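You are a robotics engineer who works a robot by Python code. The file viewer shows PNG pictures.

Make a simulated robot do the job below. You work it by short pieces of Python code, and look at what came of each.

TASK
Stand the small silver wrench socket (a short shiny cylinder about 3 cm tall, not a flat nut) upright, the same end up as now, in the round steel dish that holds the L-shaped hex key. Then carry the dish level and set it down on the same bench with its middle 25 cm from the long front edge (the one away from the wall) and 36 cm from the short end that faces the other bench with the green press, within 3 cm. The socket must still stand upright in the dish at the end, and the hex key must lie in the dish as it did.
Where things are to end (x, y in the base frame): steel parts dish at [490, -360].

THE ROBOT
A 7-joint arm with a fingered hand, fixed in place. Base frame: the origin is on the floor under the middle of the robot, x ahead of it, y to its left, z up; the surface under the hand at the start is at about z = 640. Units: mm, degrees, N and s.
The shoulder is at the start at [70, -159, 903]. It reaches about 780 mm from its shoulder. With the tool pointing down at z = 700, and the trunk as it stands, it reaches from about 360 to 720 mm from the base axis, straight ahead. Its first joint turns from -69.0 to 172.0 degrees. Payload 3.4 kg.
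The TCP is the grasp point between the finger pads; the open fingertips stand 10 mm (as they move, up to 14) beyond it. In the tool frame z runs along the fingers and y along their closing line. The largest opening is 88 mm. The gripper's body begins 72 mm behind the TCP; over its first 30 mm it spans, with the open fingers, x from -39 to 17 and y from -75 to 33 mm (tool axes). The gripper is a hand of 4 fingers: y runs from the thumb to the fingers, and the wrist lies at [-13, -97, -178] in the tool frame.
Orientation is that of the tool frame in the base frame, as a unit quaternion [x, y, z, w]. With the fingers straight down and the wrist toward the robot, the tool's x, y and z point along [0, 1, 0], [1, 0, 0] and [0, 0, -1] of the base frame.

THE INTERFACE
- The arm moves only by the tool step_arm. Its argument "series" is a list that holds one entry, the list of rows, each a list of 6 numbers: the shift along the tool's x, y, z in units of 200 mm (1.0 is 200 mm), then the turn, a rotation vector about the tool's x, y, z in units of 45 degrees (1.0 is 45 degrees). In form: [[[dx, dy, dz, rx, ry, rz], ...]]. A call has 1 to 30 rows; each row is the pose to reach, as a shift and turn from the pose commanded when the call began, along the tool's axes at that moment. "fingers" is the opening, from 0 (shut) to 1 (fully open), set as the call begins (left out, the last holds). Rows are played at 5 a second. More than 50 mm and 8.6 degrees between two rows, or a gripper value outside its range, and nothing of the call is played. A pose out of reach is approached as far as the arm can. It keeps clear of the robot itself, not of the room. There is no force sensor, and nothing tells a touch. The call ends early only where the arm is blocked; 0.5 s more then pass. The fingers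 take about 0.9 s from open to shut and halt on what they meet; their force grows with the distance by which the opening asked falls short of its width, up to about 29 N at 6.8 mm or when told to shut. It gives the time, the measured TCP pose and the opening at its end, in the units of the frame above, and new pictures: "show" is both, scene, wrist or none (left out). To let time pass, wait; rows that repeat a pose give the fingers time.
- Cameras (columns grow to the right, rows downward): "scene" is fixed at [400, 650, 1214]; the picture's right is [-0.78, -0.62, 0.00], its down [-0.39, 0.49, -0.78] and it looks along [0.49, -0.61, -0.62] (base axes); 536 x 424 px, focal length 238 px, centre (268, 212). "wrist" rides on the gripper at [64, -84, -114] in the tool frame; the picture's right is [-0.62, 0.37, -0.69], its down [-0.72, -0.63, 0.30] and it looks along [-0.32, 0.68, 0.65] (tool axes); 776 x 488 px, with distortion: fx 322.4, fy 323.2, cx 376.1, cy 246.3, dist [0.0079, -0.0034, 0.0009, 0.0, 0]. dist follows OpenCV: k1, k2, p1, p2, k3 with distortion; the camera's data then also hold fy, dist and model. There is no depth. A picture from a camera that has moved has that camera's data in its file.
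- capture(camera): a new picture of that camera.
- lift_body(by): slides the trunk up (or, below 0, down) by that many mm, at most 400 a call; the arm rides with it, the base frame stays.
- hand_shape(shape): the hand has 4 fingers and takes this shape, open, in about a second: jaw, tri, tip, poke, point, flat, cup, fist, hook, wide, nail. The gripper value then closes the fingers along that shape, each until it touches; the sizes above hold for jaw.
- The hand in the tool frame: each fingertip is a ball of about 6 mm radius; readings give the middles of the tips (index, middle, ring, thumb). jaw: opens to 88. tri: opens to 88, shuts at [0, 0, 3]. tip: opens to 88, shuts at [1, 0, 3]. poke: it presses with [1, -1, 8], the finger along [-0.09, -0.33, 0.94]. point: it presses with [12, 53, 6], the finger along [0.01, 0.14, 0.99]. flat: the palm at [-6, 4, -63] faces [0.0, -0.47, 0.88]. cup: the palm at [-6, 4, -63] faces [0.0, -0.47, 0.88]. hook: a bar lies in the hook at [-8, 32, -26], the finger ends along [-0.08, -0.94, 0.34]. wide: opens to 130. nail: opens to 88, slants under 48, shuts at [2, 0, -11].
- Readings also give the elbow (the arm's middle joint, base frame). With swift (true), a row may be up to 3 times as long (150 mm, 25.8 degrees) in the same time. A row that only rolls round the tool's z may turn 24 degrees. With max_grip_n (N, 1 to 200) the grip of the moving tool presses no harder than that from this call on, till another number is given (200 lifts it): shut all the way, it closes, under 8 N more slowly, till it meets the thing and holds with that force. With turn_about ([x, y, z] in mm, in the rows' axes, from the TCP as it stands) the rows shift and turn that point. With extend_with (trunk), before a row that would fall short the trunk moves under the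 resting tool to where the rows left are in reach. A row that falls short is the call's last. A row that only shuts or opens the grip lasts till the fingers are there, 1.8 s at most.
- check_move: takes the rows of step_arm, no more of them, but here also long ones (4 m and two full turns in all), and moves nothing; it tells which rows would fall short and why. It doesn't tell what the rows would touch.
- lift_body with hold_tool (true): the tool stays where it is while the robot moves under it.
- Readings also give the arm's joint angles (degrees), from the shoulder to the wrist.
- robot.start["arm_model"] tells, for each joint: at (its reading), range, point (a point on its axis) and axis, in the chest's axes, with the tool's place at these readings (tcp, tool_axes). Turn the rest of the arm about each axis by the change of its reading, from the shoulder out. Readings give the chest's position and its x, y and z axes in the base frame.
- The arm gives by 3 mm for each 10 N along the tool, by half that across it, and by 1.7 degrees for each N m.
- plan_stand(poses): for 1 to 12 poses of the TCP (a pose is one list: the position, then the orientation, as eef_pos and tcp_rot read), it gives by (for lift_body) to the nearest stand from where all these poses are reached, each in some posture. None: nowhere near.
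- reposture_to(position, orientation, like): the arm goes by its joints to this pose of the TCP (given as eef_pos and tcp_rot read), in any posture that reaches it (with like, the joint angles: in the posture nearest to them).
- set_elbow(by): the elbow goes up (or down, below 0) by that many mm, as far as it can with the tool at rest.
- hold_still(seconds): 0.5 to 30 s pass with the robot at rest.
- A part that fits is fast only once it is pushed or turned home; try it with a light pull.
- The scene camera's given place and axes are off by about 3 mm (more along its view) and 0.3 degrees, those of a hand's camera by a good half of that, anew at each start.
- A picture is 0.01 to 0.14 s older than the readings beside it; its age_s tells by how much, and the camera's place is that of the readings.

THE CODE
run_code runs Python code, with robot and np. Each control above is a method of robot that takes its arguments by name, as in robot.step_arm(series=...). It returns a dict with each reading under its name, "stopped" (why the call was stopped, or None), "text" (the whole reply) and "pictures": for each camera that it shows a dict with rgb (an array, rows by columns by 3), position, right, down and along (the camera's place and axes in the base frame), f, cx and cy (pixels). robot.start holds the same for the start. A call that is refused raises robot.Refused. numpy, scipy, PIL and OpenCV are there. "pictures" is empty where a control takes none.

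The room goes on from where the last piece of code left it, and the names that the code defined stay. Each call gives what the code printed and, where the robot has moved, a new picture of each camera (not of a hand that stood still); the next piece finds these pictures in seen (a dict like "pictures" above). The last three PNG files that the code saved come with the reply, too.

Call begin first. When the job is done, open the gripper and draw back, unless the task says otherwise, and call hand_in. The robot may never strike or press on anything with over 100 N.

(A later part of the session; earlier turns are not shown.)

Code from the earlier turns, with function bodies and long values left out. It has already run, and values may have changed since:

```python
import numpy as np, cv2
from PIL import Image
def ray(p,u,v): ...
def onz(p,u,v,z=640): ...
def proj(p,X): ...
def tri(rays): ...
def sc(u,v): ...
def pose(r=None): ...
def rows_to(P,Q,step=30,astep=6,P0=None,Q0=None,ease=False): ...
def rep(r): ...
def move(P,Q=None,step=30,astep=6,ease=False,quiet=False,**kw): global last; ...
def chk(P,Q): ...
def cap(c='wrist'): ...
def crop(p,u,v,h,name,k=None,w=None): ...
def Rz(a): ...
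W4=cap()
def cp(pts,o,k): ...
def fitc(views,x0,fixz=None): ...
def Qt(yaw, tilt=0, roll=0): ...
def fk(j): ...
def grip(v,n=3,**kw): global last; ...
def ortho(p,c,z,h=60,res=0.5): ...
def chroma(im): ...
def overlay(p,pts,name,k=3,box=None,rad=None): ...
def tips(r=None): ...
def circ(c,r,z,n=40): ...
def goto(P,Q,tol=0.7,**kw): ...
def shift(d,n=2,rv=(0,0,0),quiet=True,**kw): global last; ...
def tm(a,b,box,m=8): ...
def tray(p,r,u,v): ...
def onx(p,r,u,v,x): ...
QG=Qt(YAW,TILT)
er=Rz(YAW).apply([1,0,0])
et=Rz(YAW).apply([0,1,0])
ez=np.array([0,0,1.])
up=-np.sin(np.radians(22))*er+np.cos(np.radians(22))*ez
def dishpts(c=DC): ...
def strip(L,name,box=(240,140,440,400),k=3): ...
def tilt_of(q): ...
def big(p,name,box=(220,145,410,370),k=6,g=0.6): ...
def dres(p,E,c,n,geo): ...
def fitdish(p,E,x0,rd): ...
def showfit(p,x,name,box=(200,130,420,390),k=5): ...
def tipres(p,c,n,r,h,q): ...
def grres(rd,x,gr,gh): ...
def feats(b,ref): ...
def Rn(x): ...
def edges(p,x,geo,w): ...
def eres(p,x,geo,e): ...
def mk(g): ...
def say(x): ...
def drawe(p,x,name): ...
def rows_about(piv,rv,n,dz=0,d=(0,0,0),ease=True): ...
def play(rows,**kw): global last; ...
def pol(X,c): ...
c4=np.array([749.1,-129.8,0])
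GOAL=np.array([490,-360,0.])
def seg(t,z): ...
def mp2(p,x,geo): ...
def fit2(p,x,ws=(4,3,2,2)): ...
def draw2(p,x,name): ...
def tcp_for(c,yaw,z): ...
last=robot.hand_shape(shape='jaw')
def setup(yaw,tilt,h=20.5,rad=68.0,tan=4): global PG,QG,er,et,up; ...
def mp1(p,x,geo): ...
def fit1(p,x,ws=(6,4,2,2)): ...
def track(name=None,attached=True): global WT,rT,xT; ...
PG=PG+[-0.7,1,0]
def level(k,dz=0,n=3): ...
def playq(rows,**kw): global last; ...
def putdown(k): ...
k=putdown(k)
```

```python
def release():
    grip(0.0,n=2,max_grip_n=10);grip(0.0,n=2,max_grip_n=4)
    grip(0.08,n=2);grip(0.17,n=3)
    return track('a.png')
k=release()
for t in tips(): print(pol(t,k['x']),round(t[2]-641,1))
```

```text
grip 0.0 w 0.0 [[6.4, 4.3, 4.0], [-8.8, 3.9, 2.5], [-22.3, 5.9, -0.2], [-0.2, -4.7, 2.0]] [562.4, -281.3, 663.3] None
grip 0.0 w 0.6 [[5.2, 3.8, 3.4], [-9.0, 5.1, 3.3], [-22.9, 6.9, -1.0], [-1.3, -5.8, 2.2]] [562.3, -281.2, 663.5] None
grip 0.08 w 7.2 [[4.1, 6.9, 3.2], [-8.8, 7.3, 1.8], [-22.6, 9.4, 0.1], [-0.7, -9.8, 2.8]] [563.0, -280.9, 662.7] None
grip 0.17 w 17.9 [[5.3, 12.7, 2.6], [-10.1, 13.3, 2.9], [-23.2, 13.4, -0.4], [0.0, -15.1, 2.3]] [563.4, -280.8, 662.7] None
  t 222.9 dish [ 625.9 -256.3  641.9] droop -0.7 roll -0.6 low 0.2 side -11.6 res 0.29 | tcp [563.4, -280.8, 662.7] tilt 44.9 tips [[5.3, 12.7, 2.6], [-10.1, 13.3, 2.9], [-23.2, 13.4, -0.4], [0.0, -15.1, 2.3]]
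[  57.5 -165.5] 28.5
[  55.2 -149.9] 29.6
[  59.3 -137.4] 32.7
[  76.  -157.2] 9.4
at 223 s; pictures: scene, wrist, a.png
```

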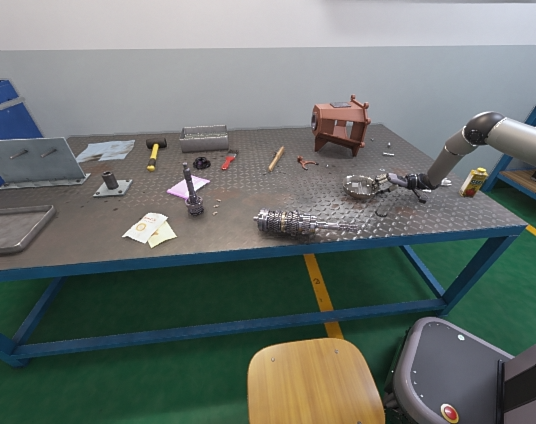

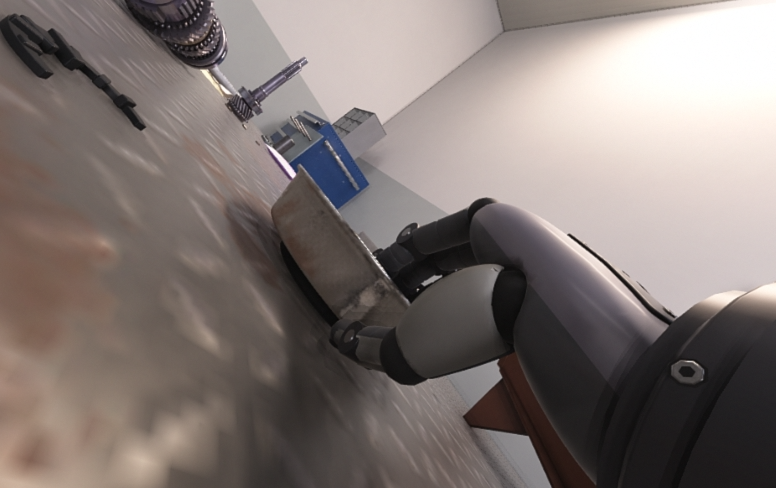

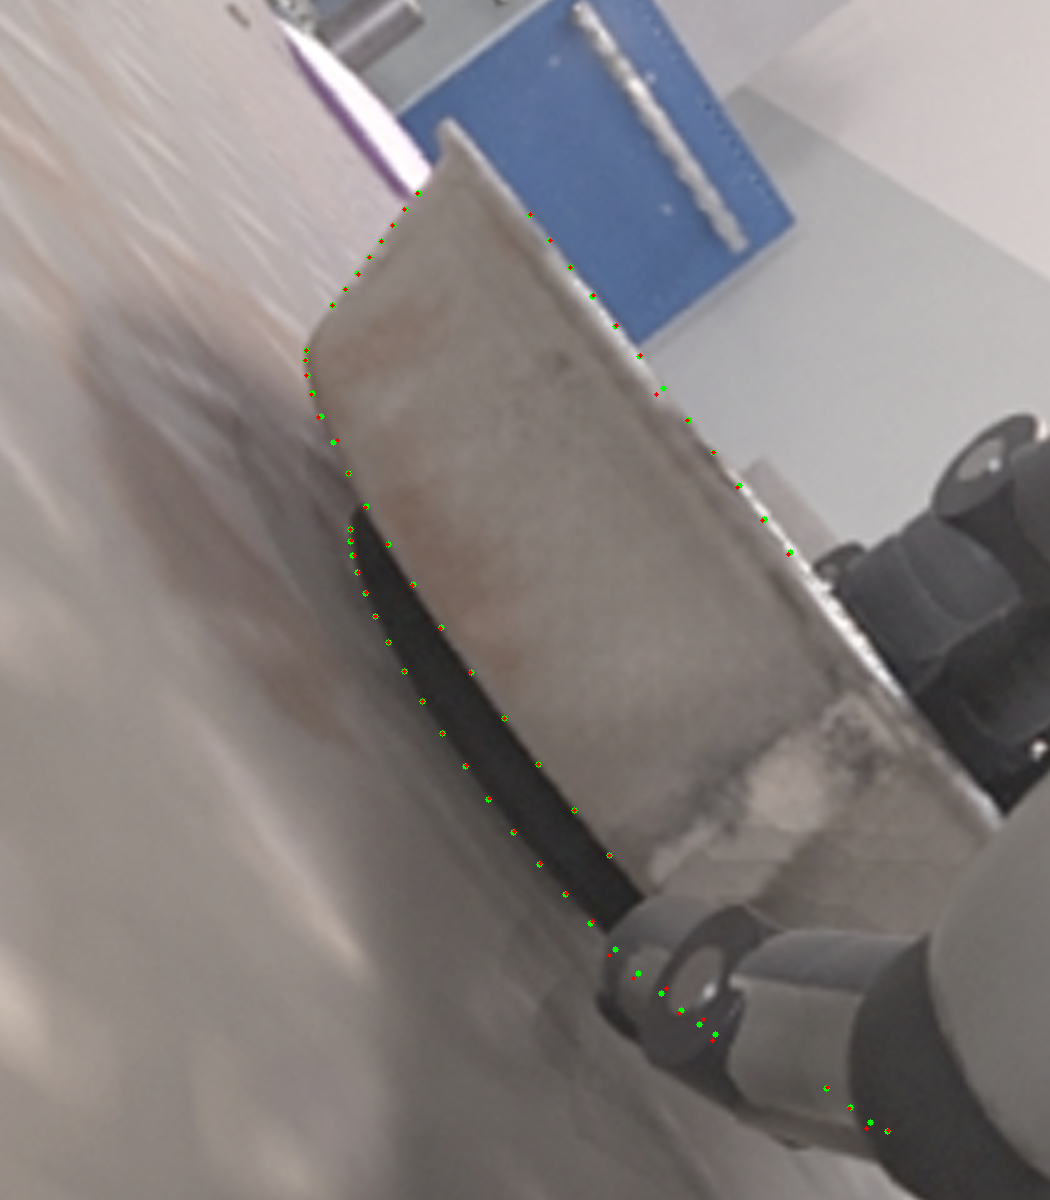

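```python
def liftout(k):
    o=pose()[0]-k['x'][:3];o[2]=0;o/=np.linalg.norm(o)
    shift(o*2+ez*7,n=2);grip(0.22,n=2)
    shift(o*10+ez*35,n=7);shift(ez*35,n=3)
liftout(k)
DC=np.r_[k['x'][:2],0]
move([590,-295,755],Qt(5,5),step=20,astep=6)
W30=cap();crop(W30,*proj(W30,DC+[0,0,660]),125,'a.png',k=4)
```

```text
grip 0.22 w 21.3 [[5.0, 16.2, 3.0], [-10.3, 14.6, 2.9], [-23.0, 16.0, 0.6], [-0.1, -15.8, 2.5]] [562.5, -281.1, 669.0] None
t 229.4 pos [590.3, -292.8, 756.2] rot [0.677, 0.735, 0.03, 0.028] w 21.7 stopped None 
  j [125.7, -8.0, -38.2, 92.1, -77.9, 41.3, 83.7] elbow [308.9, -136.5, 1087.2] chest 943.1
a.png origin 127 141 scale 4
at 229 s; pictures: scene, wrist, a.png
```

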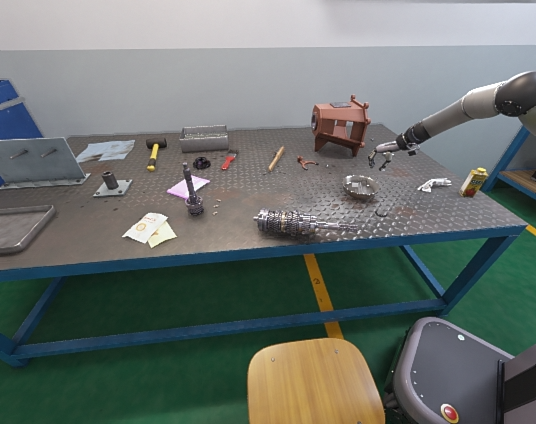

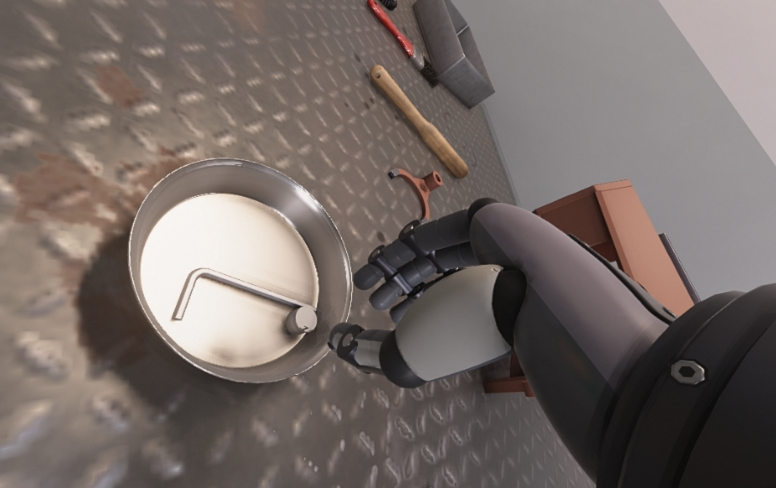

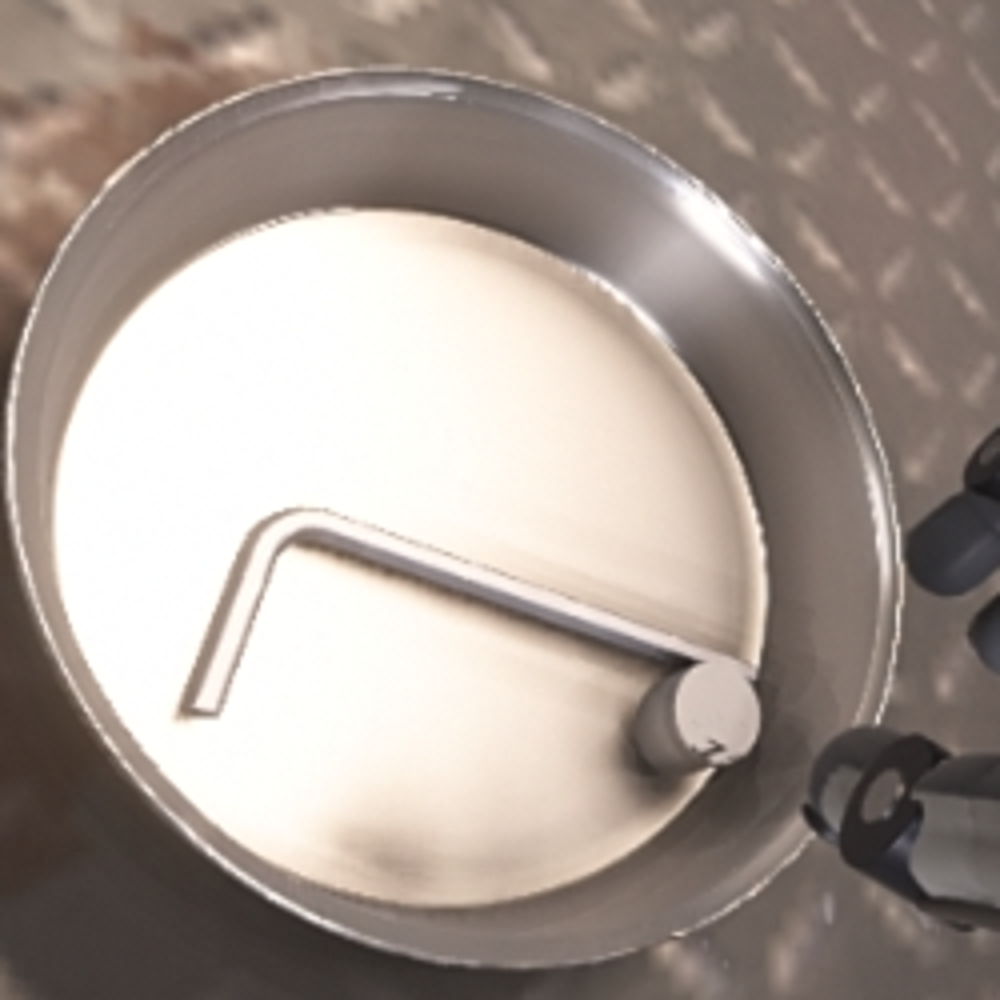

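```python
o=(127,141)
rim30=cp([(385,65),(250,92),(130,165),(45,285),(6,440),(30,600),(105,735),(220,862),(360,942),(520,968),(670,938),(800,850),(880,720),(902,570),(875,440),(800,290),(680,170),(530,88)],o,4)
d=fitc([(W30,rim30)],[628,-255,75,682],fixz=682.5);print(d);DC=np.r_[d[0][:2],0]
k30=[onz(W30,*a,659) for a in cp([(206,708),(290,525),(757,673)],o,4)];so=onz(W30,*cp([(717,712)],o,4)[0],668)
print('key now',k30,[pol(k,DC) for k in k30],'long arm dir',pol(k30[2],k30[1]),'socket',so,pol(so,DC))
A=ortho(W4,c4,658,90,0.25);B=ortho(W30,DC,658,90,0.25);Image.fromarray(np.hstack([A,B])).save('a.png')
```

```text
(array([ 622.9, -258. ,   73.9]), np.float64(0.38058016194229166))
key now [array([ 569.4, -250.1,  659. ]), array([ 596.4, -237.5,  659. ]), array([ 642.3, -314. ,  659. ])] [array([ 54.2, 171.7]), array([ 33.5, 142.3]), array([ 59.2, -71. ])] long arm dir [ 89.1 -59.1] socket [ 623.6 -308.8  668. ] [ 50.8 -89.3]
at 229 s; pictures: a.png
```

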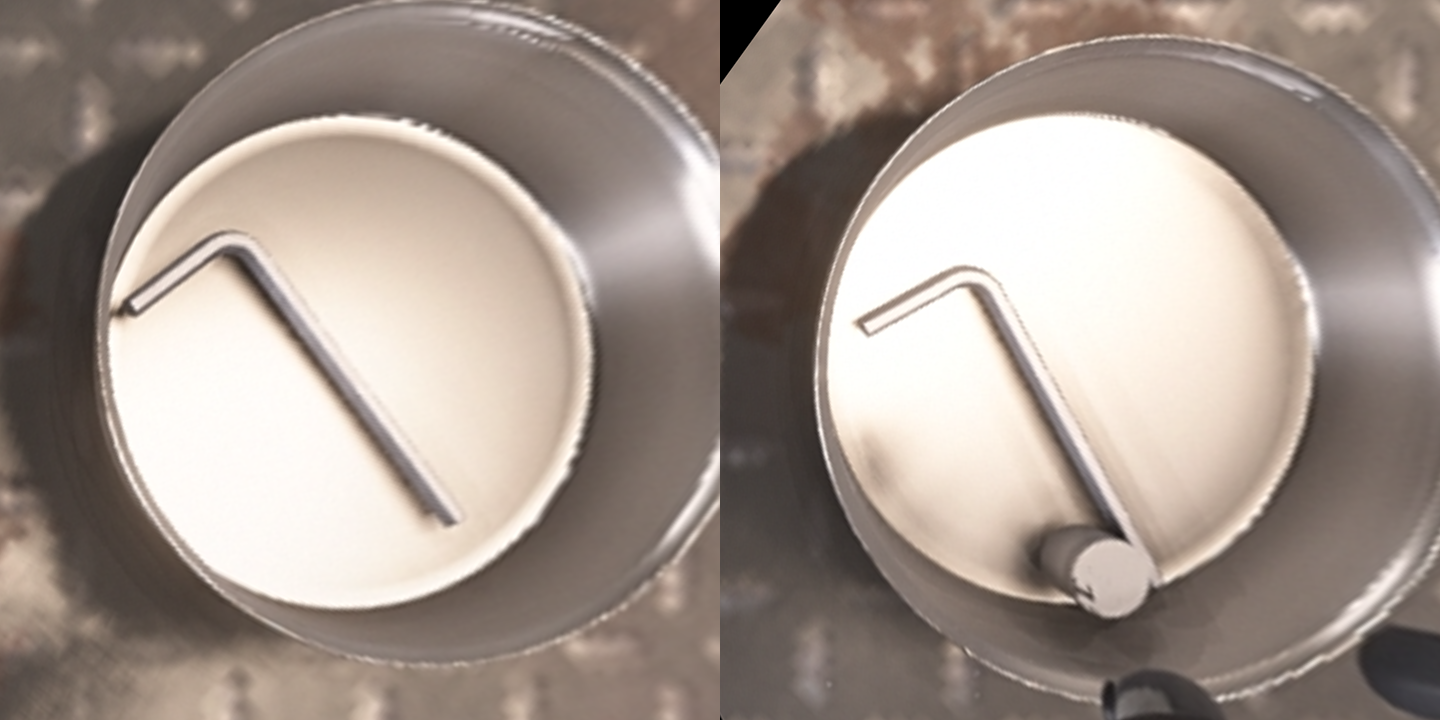

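```python
DC=np.array([624.3,-257.3,0])
setup(12,44)
QE=Qt(7,45.5);PE=GOAL-Rz(7).apply([69.5,-10,0])+ez*663;print(PE,PE+QE.apply([-13,-97,-178]))
move(PG+75*up,QG,step=20,astep=6)
chk(PE,QE)
move(PE+[0,0,70],QE,step=20,ease=True)
move(PE+[0,0,25],QE,step=12,ease=True)
Sb=cap('scene');crop(Sb,440,175,55,'c.png',k=8,w=85)
```

```text
TCP [ 557.  -267.5  661.5] cam [ 407.1 -234.   685.2] wrist [ 370.5 -320.5  722.2]
[ 419.8 -358.5  663. ] [ 227.9 -395.2  718.6]
t 231.4 pos [536.6, -274.1, 733.2] rot [0.584, 0.72, 0.293, 0.235] w 21.7 stopped None 
  j [118.6, 3.9, -30.3, 114.5, -31.7, 87.8, 24.9] elbow [326.8, -191.9, 1053.6] chest 943.6
every row is in reach
fingertips at the last pose, as now bent (base frame): [[432.0, -351.0, 672.0], [433.0, -366.0, 671.0], [433.0, -379.0, 674.0], [409.0, -359.0, 650.0]]
t 234.3 pos [419.4, -358.5, 732.8] rot [0.611, 0.691, 0.288, 0.256] w 21.7 stopped None 
  j [121.8, 23.2, -42.4, 123.5, -48.3, 101.9, 15.3] elbow [292.3, -286.8, 1053.9] chest 941.8
t 235.9 pos [418.0, -357.5, 687.7] rot [0.61, 0.692, 0.289, 0.256] w 21.7 stopped None 
  j [115.3, 30.8, -34.8, 117.8, -49.2, 100.4, 9.0] elbow [289.5, -314.2, 1023.3] chest 944.0
c.png origin 355 120 scale 8
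at 236 s; pictures: scene, wrist, c.png
```

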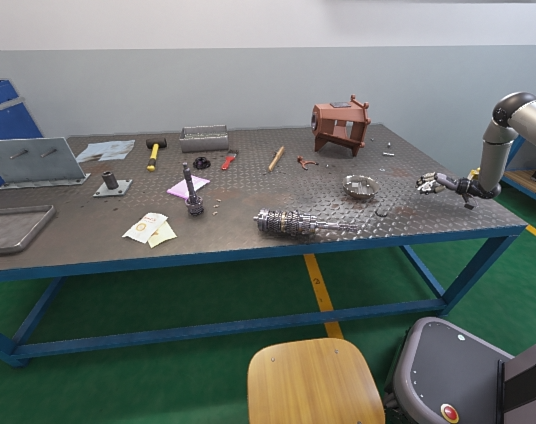

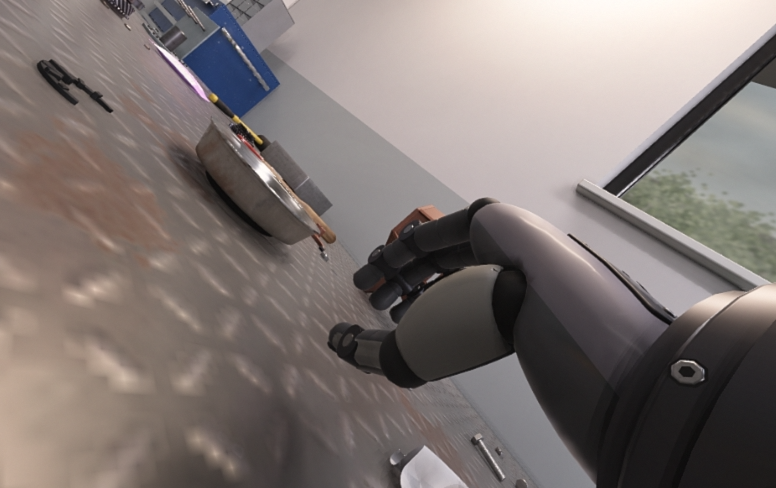

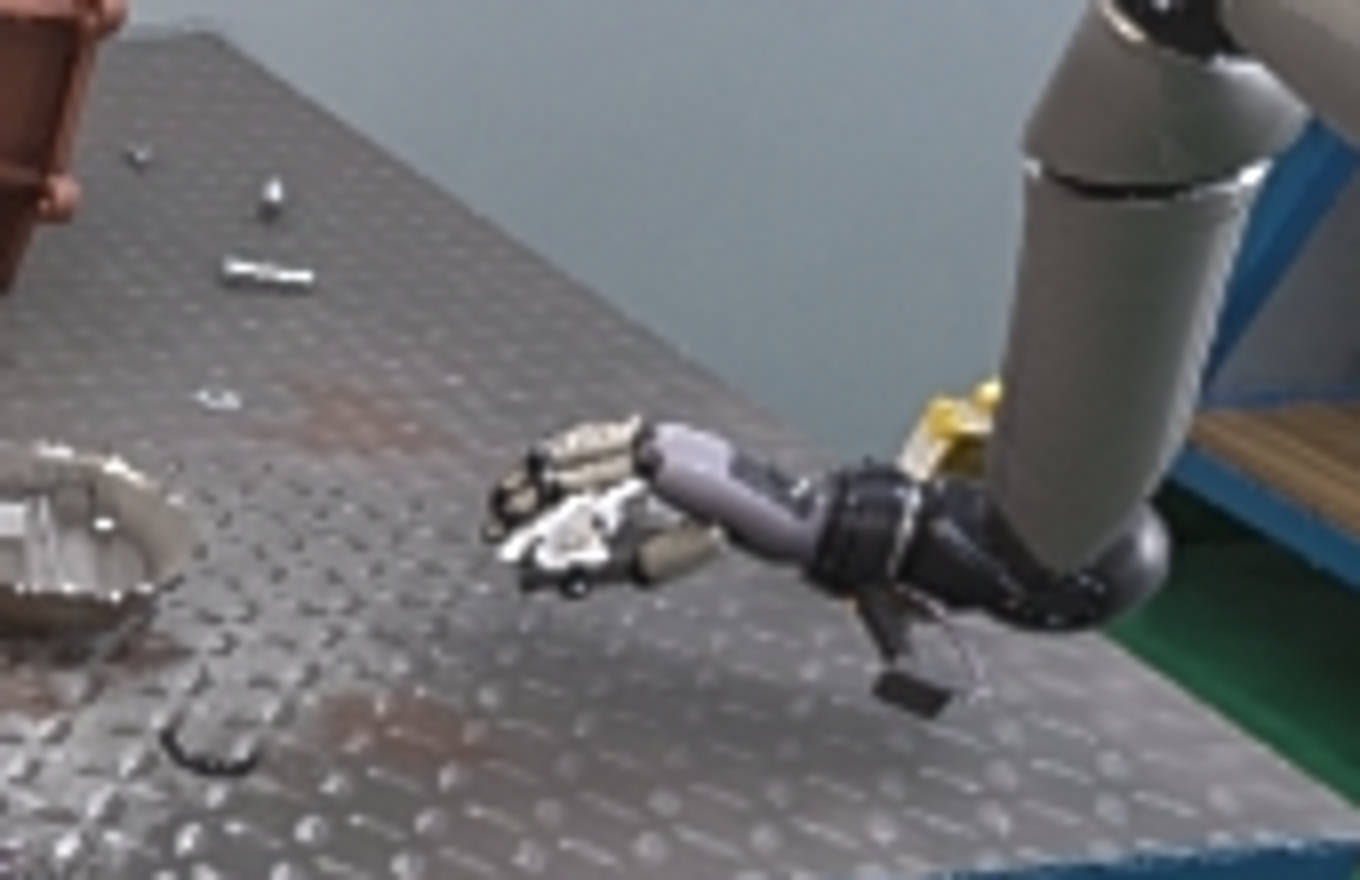

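```python
move(PE+[30,20,60],QE,step=20,quiet=True)
move(PG+65*up,QG,step=20,ease=True)
grip(0.2,n=2)
move(PG+42*up,QG,step=8)
W31=cap();overlay(W31,circ(DC,74.5,682.5,60)+circ(DC,64,651.8,40),'b.png',k=3,box=(150,130,450,420))
model_pts=mp1
```

```text
t 239.3 pos [539.2, -274.3, 725.8] rot [0.586, 0.718, 0.289, 0.24] w 21.7 stopped None 
  j [122.9, 16.0, -22.2, 113.2, -38.1, 80.4, 13.3] elbow [309.5, -246.1, 1068.1] chest 944.0
grip 0.2 w 18.6 [[4.6, 14.1, 2.2], [-9.1, 13.9, 2.4], [-23.0, 16.0, 0.6], [-0.1, -12.2, 1.4]] [539.3, -274.3, 726.0] None
t 241.7 pos [543.7, -269.5, 700.0] rot [0.581, 0.723, 0.292, 0.232] w 17.6 stopped None 
  j [117.8, 16.9, -19.9, 109.4, -37.9, 81.0, 12.7] elbow [317.7, -248.1, 1043.0] chest 944.0
at 242 s; pictures: scene, wrist, b.png
```

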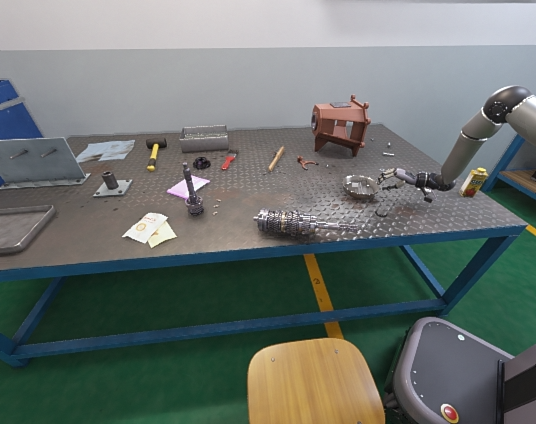

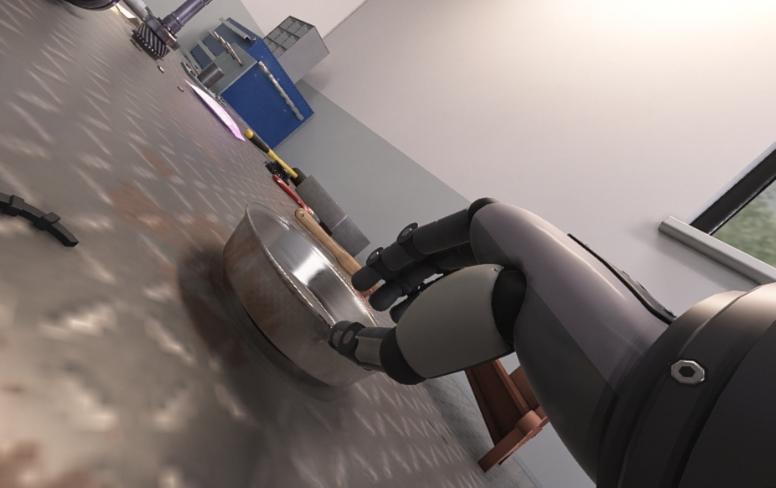

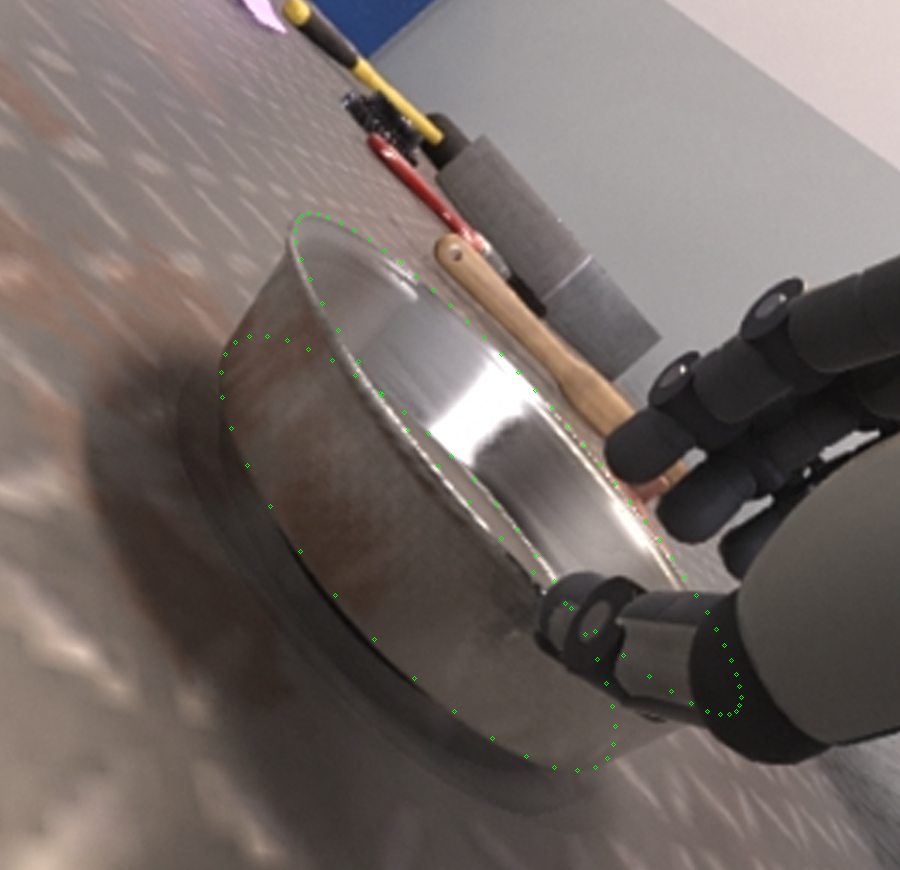

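```python
move(PG+20*up,QG,step=6,quiet=True)
move(PG+5*up,QG,step=5,quiet=True);grip(0.16,n=2)
move(PG,QG,step=3)
xT=np.r_[DC[:2]+2*er[:2],641,0,0];rT=last
k=track('a.png');print('radial',(k['x'][:3]-pose()[0])@er,'h',pose()[0][2]-k['x'][2])
for t in tips(): print(pol(t,k['x']),round(t[2]-641,1))
```

```text
grip 0.16 w 14.0 [[4.4, 12.1, 2.0], [-8.5, 13.0, 4.2], [-23.0, 13.3, 0.0], [0.1, -13.9, 3.2]] [555.9, -267.2, 666.2] None
t 245.6 pos [555.3, -266.7, 660.6] rot [0.586, 0.718, 0.29, 0.238] w 13.8 stopped None 
  j [109.5, 17.9, -15.8, 102.0, -34.8, 80.6, 11.3] elbow [327.0, -249.1, 1005.2] chest 944.0
  t 245.6 dish [ 629.6 -256.7  640.3] droop -0.5 roll -0.3 low -1.1 side -5.2 res 0.28 | tcp [555.3, -266.7, 660.6] tilt 44.1 tips [[4.4, 12.1, 2.0], [-8.5, 13.0, 4.2], [-23.0, 13.3, 0.0], [0.1, -13.9, 3.2]]
radial 74.80228847709381 h 20.282067199335984
[  65.4 -176.8] 26.6
[  62.7 -165.3] 25.6
[  67.7 -153.1] 28.9
[  82.8 -172. ] 7.6
at 246 s; pictures: scene, wrist, a.png
```

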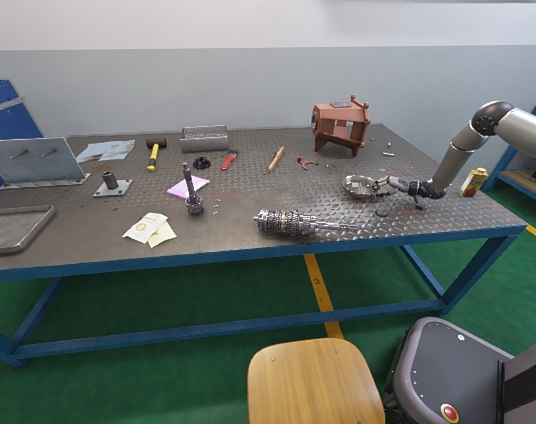

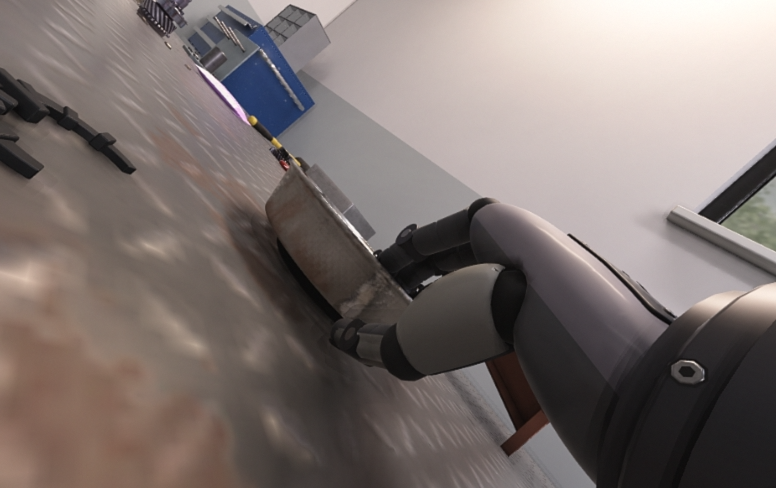

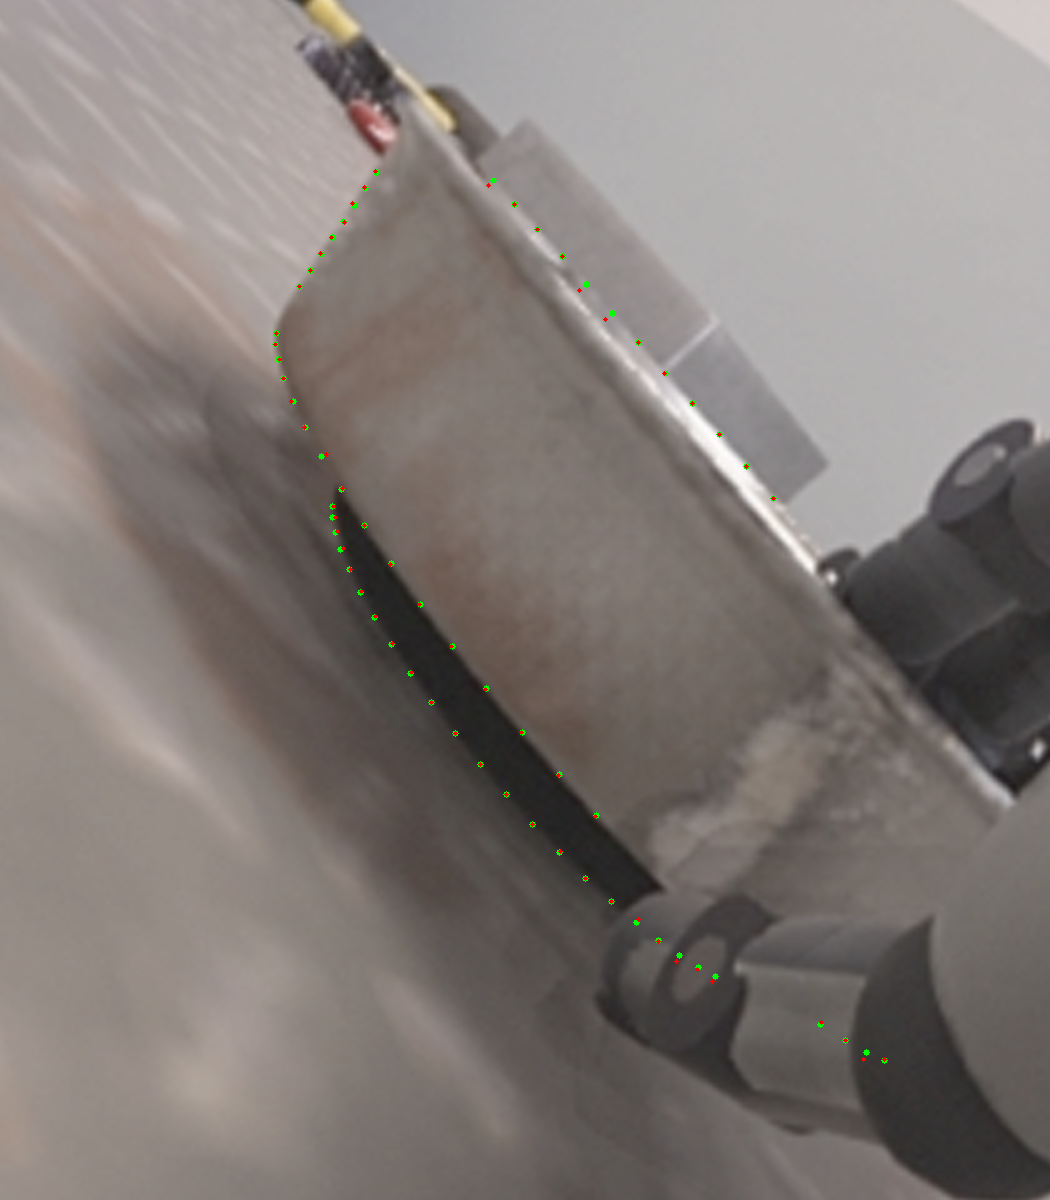

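```python
shift(2.5*er,n=2)
grip(0.0,n=5,max_grip_n=4)
for F in (9,14): grip(0.0,n=3,max_grip_n=F)
k=track()
shift([0,0,3],n=2);grip(0.0,n=2,max_grip_n=18);k=track()
shift([0,0,6],n=3,rv=-1.2*et);k=track('a.png')
```

```text
grip 0.0 w 0.5 [[5.0, 6.3, 3.5], [-9.2, 6.4, 3.5], [-23.3, 11.1, -0.1], [-0.2, -8.9, 2.5]] [557.8, -268.0, 661.0] None
grip 0.0 w 1.8 [[5.0, 6.3, 3.5], [-9.2, 6.4, 3.5], [-23.3, 11.1, -0.1], [0.3, -6.7, 2.4]] [557.9, -268.0, 660.8] None
grip 0.0 w 1.2 [[4.8, 4.8, 2.5], [-8.5, 4.2, 3.6], [-23.2, 10.8, -0.4], [0.3, -6.7, 2.4]] [558.9, -267.7, 660.0] None
  t 249.6 dish [ 626.  -258.   640.1] droop -0.1 roll -0.4 low -1.2 side -4.0 res 0.33 | tcp [558.9, -267.7, 660.0] tilt 44.0 tips [[4.8, 4.8, 2.5], [-8.5, 4.2, 3.6], [-23.2, 10.8, -0.4], [0.3, -6.7, 2.4]]
grip 0.0 w 0.7 [[4.0, 6.2, 2.6], [-9.7, 4.8, 3.2], [-22.5, 8.2, 0.7], [0.9, -7.7, 1.9]] [558.9, -266.1, 662.1] None
  t 251.4 dish [ 633.  -261.3  642. ] droop 0.1 roll -3.0 low -1.4 side -10.3 res 0.38 | tcp [558.9, -266.1, 662.1] tilt 43.7 tips [[4.0, 6.2, 2.6], [-9.7, 4.8, 3.2], [-22.5, 8.2, 0.7], [0.9, -7.7, 1.9]]
  t 252.6 dish [ 632.  -262.   648.8] droop -0.8 roll -3.1 low 5.4 side -8.3 res 0.30 | tcp [559.0, -268.2, 668.6] tilt 44.7 tips [[4.0, 6.2, 2.6], [-8.3, 4.5, 2.9], [-22.5, 8.2, 0.7], [0.9, -7.7, 1.9]]
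at 253 s; pictures: scene, wrist, a.png
```

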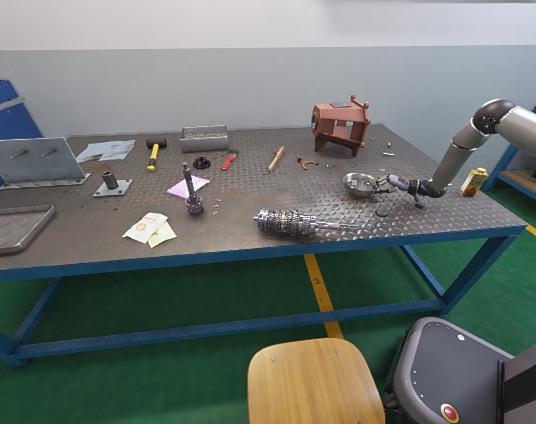

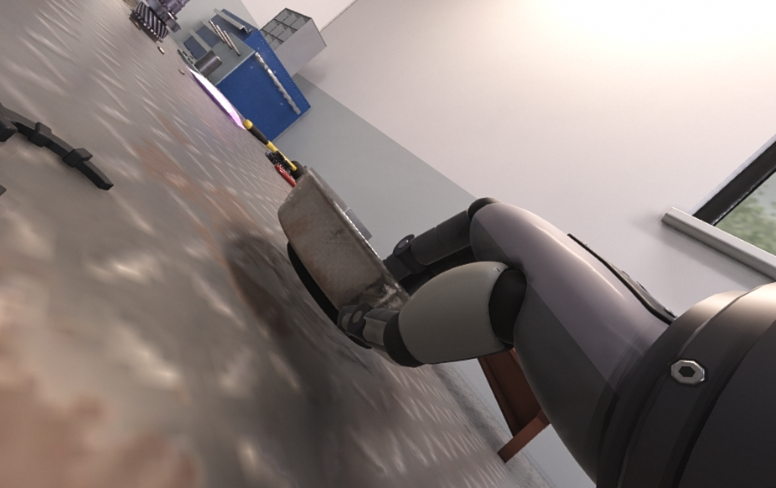

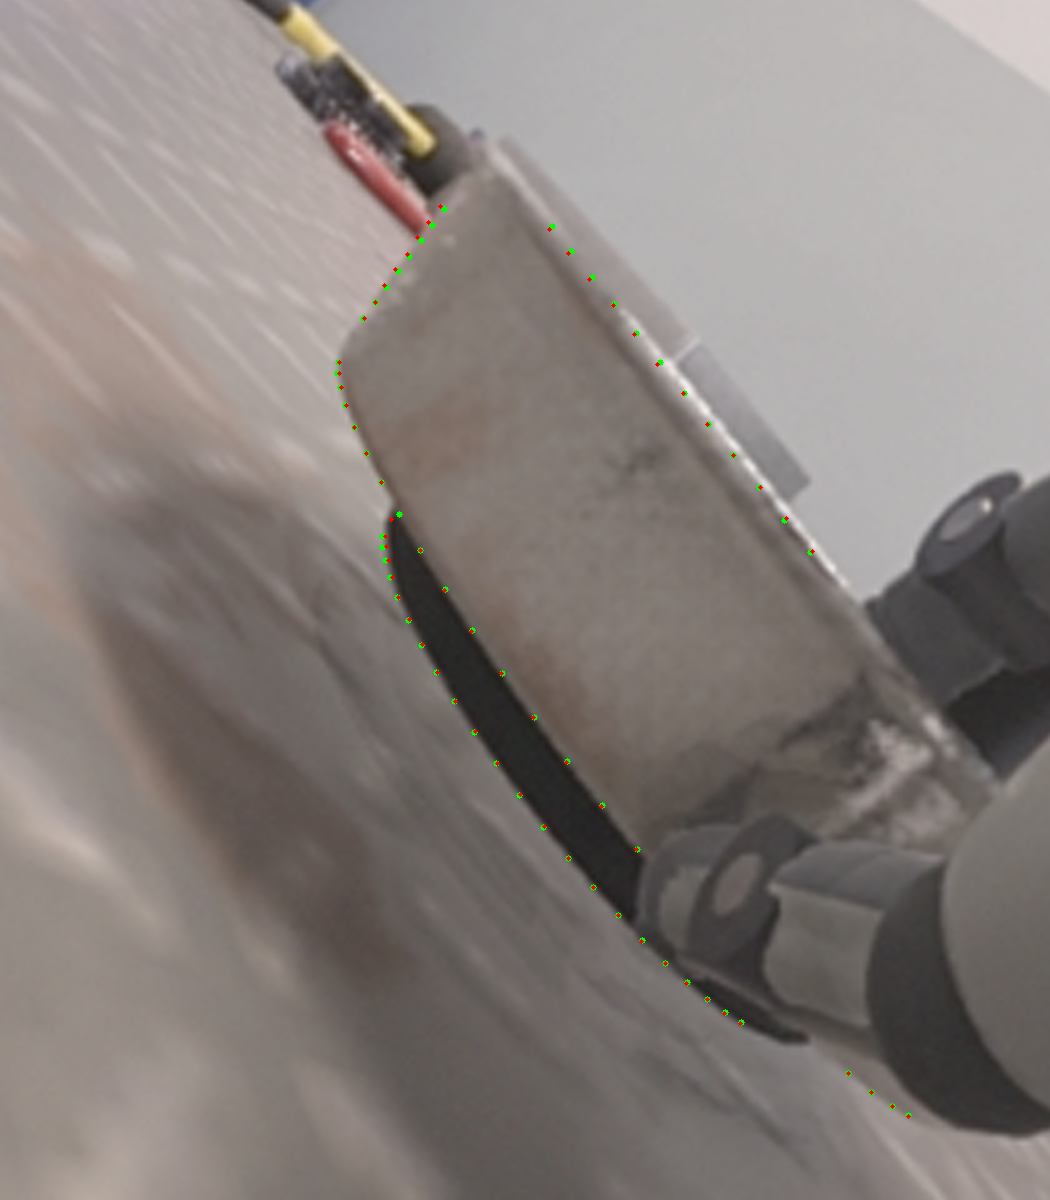

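```python
playq(level(k,dz=3.5));k=track()
if abs(k['side']+8)<9 and k['res']<0.45 and k['low']>5 and abs(k['roll'])<3:
    P,Q=pose();c=P+Rz(12).apply([67,-9,0]);d=np.r_[GOAL[:2],c[2]]-c
    playq(rows_about(c,[0,0,-5],17,d=d));k=track('a.png');rep(last)
```

```text
t 253.7 dish [ 631.2 -264.5  654.4] droop -0.7 roll 0.1 low 12.8 side -16.2 res 0.31 | tcp [558.7, -266.9, 672.7] tilt 44.5 tips [[4.0, 6.2, 2.6], [-8.3, 4.5, 2.9], [-22.8, 7.8, -0.7], [0.9, -7.7, 1.9]]
  t 257.4 dish [ 497.2 -362.   655. ] droop -0.1 roll 1.2 low 13.1 side -15.9 res 0.34 | tcp [422.2, -359.0, 675.1] tilt 44.3 tips [[4.0, 6.2, 2.6], [-10.4, 3.9, 2.3], [-22.8, 7.8, -0.7], [-0.3, -6.1, 1.6]]
t 257.4 pos [422.2, -359.0, 675.1] rot [0.607, 0.699, 0.265, 0.271] w 0.2 stopped None 
  j [111.7, 28.8, -33.6, 116.5, -45.6, 101.0, 7.3] elbow [298.1, -306.2, 1009.0] chest 943.0
at 257 s; pictures: scene, wrist, a.png
```

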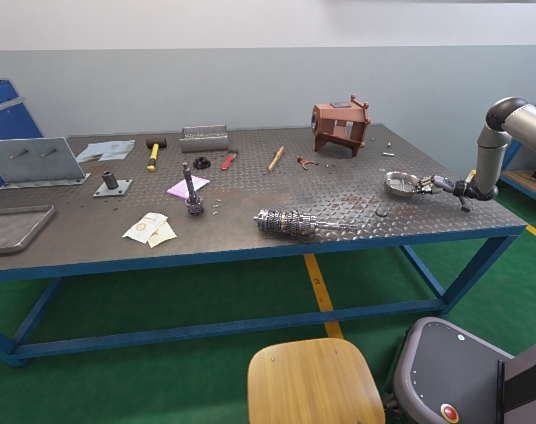

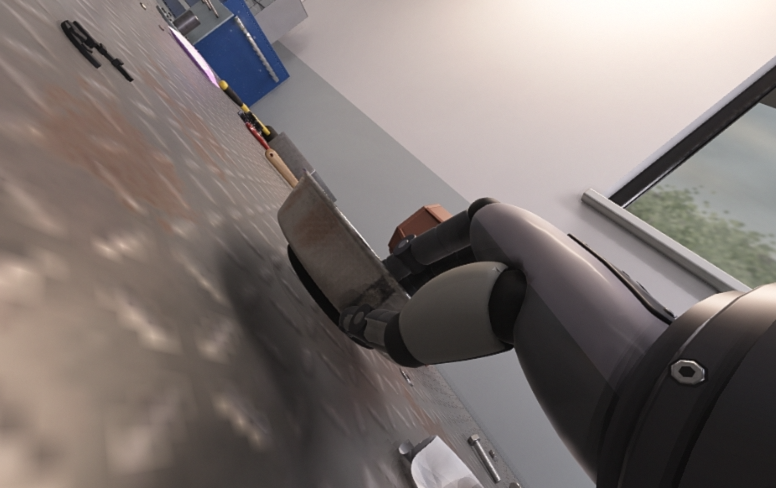

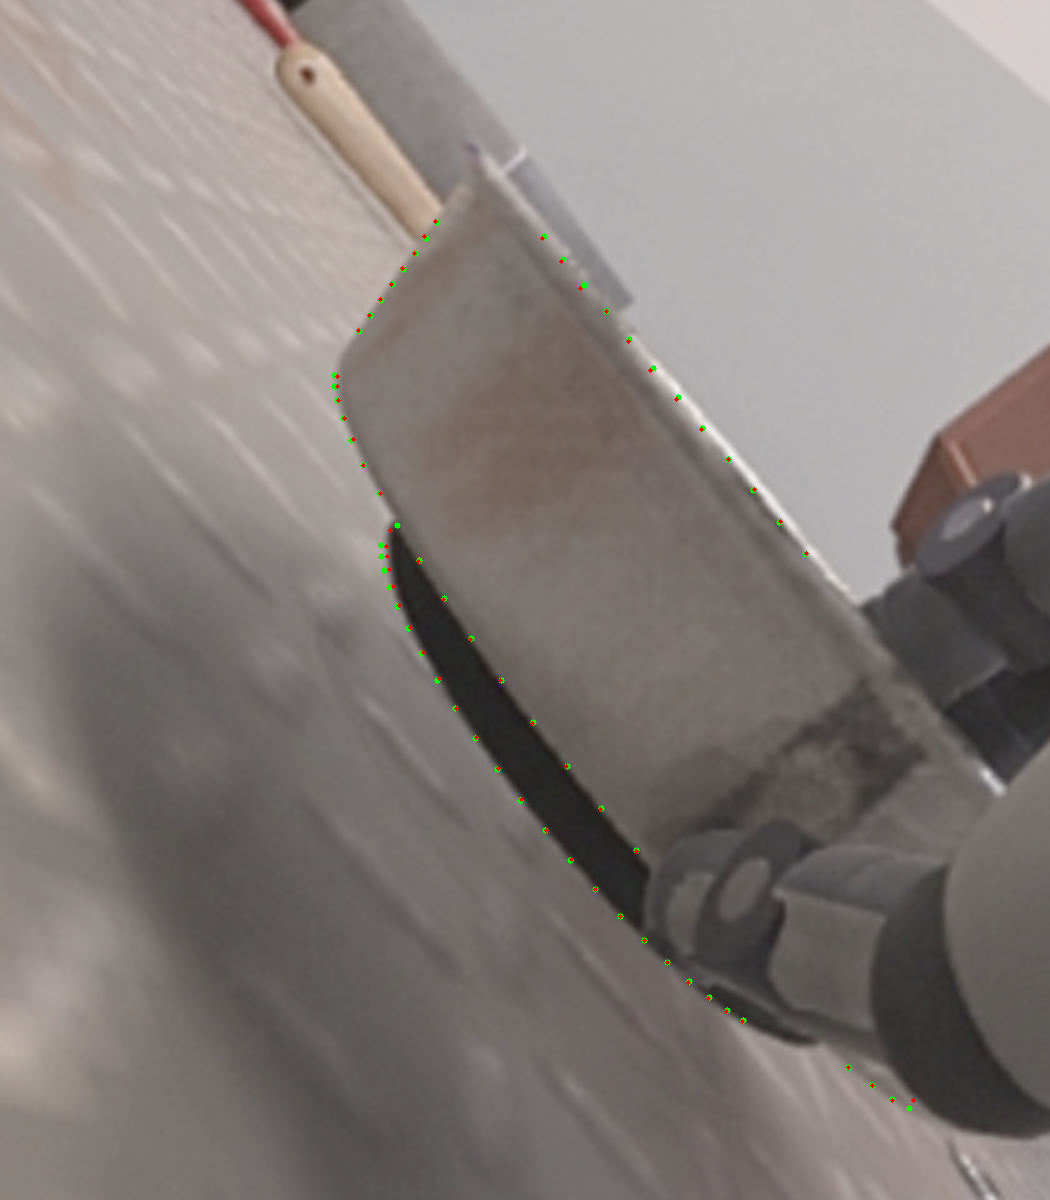

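```python
P,Q=pose();yv=Q.apply([0,1,0]);r_=np.r_[yv[:2],0];r_/=np.linalg.norm(r_);t_=np.cross(ez,r_)
playq(rows_about(k['x'][:3]+[0,0,10],0.7*(-k['droop']*t_+k['roll']*r_),5,dz=-(k['x'][2]-641)+3.5,d=(-2,1,0),ease=False));k=track()
playq(rows_about(k['x'][:3],[0,0,0],3,dz=-(k['x'][2]-641)-1.5,ease=False));k=track('a.png')
```

```text
t 258.7 dish [ 493.7 -364.7  643. ] droop -0.3 roll 1.0 low 1.2 side -16.9 res 0.25 | tcp [419.5, -359.2, 665.2] tilt 44.5 tips [[4.0, 6.2, 2.6], [-10.4, 3.9, 2.3], [-22.8, 7.8, -0.7], [-0.3, -6.1, 1.6]]
  t 259.6 dish [ 495.4 -364.4  640. ] droop -0.6 roll 0.2 low -1.5 side -18.1 res 0.35 | tcp [419.1, -357.8, 660.9] tilt 44.5 tips [[4.0, 6.2, 2.6], [-10.4, 3.9, 2.3], [-22.8, 7.8, -0.7], [-0.3, -6.1, 1.6]]
at 260 s; pictures: scene, wrist, a.png
```

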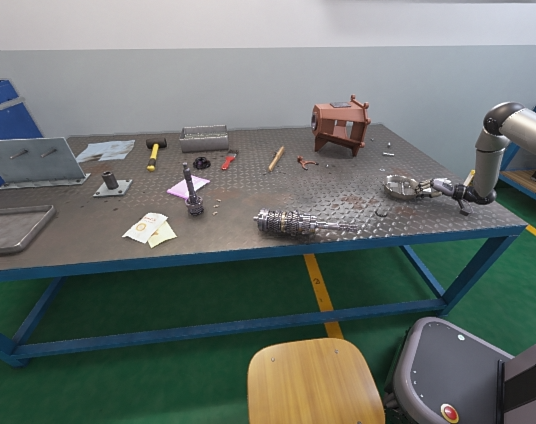

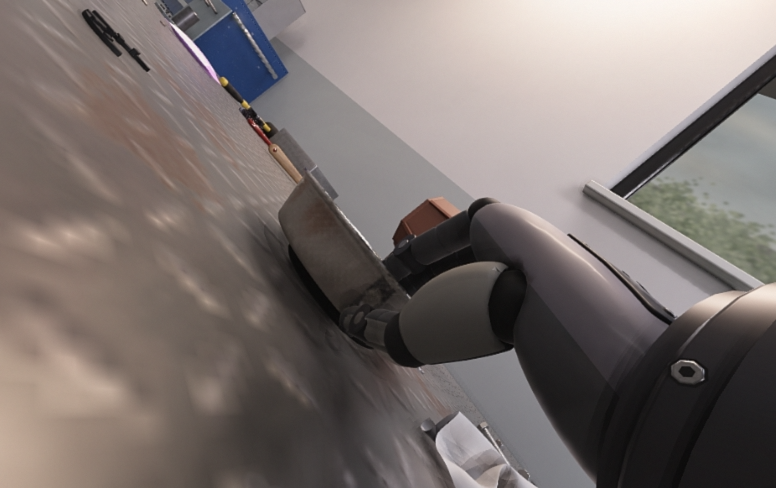

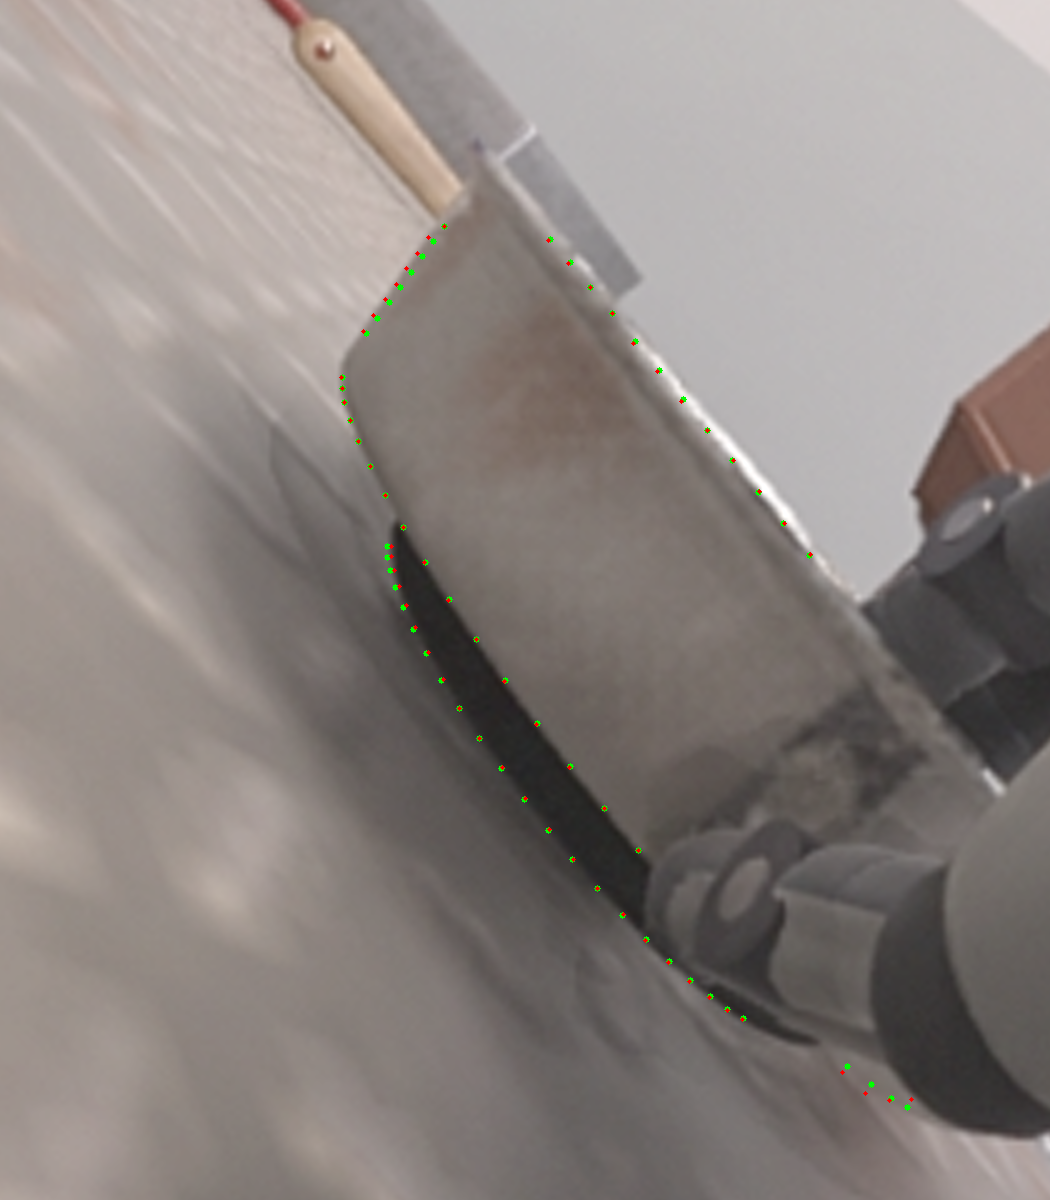

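```python
grip(0.0,n=2,max_grip_n=10);grip(0.0,n=2,max_grip_n=4)
shift([0,0,1],n=1)
grip(0.08,n=2);grip(0.16,n=3)
k=track()
if last['gripper_width']>10:
    liftout(k)
    move([445,-385,760],Qt(3,8),step=20,astep=6)
    W32=cap();crop(W32,*proj(W32,[490,-362,660]),125,'a.png',k=4)
```

```text
grip 0.0 w 0.2 [[5.0, 5.8, 3.1], [-10.2, 5.3, 2.0], [-22.8, 7.8, -0.7], [-0.9, -7.0, 2.2]] [419.0, -357.6, 661.1] None
grip 0.0 w 0.8 [[5.2, 6.5, 3.7], [-9.3, 5.1, 2.8], [-23.0, 9.7, -0.2], [0.3, -7.7, 2.6]] [419.0, -357.7, 661.4] None
grip 0.08 w 6.7 [[6.0, 10.3, 3.5], [-8.8, 8.4, 3.5], [-22.9, 9.1, -0.2], [0.3, -10.9, 3.4]] [419.0, -357.7, 662.6] None
grip 0.16 w 14.0 [[5.3, 13.4, 3.2], [-9.3, 12.9, 2.9], [-23.1, 13.3, 0.1], [0.8, -13.4, 3.0]] [419.0, -357.7, 662.6] None
  t 264.4 dish [ 501.9 -362.5  638.5] droop -0.7 roll -0.4 low -3.1 side -17.9 res 0.34 | tcp [419.0, -357.7, 662.6] tilt 44.5 tips [[5.3, 13.4, 3.2], [-9.3, 12.9, 2.9], [-23.1, 13.3, 0.1], [0.8, -13.4, 3.0]]
grip 0.22 w 19.5 [[5.3, 15.7, 3.1], [-9.1, 16.2, 3.2], [-22.9, 15.4, 0.1], [0.1, -16.1, 2.7]] [416.8, -357.4, 669.8] None
t 271.8 pos [447.8, -384.3, 762.2] rot [0.686, 0.724, 0.05, 0.046] w 19.5 stopped None 
  j [132.0, 0.7, -52.5, 115.2, -70.4, 60.0, 55.6] elbow [289.5, -183.5, 1118.2] chest 943.1
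a.png origin 136 161 scale 4
at 272 s; pictures: scene, wrist, a.png
```

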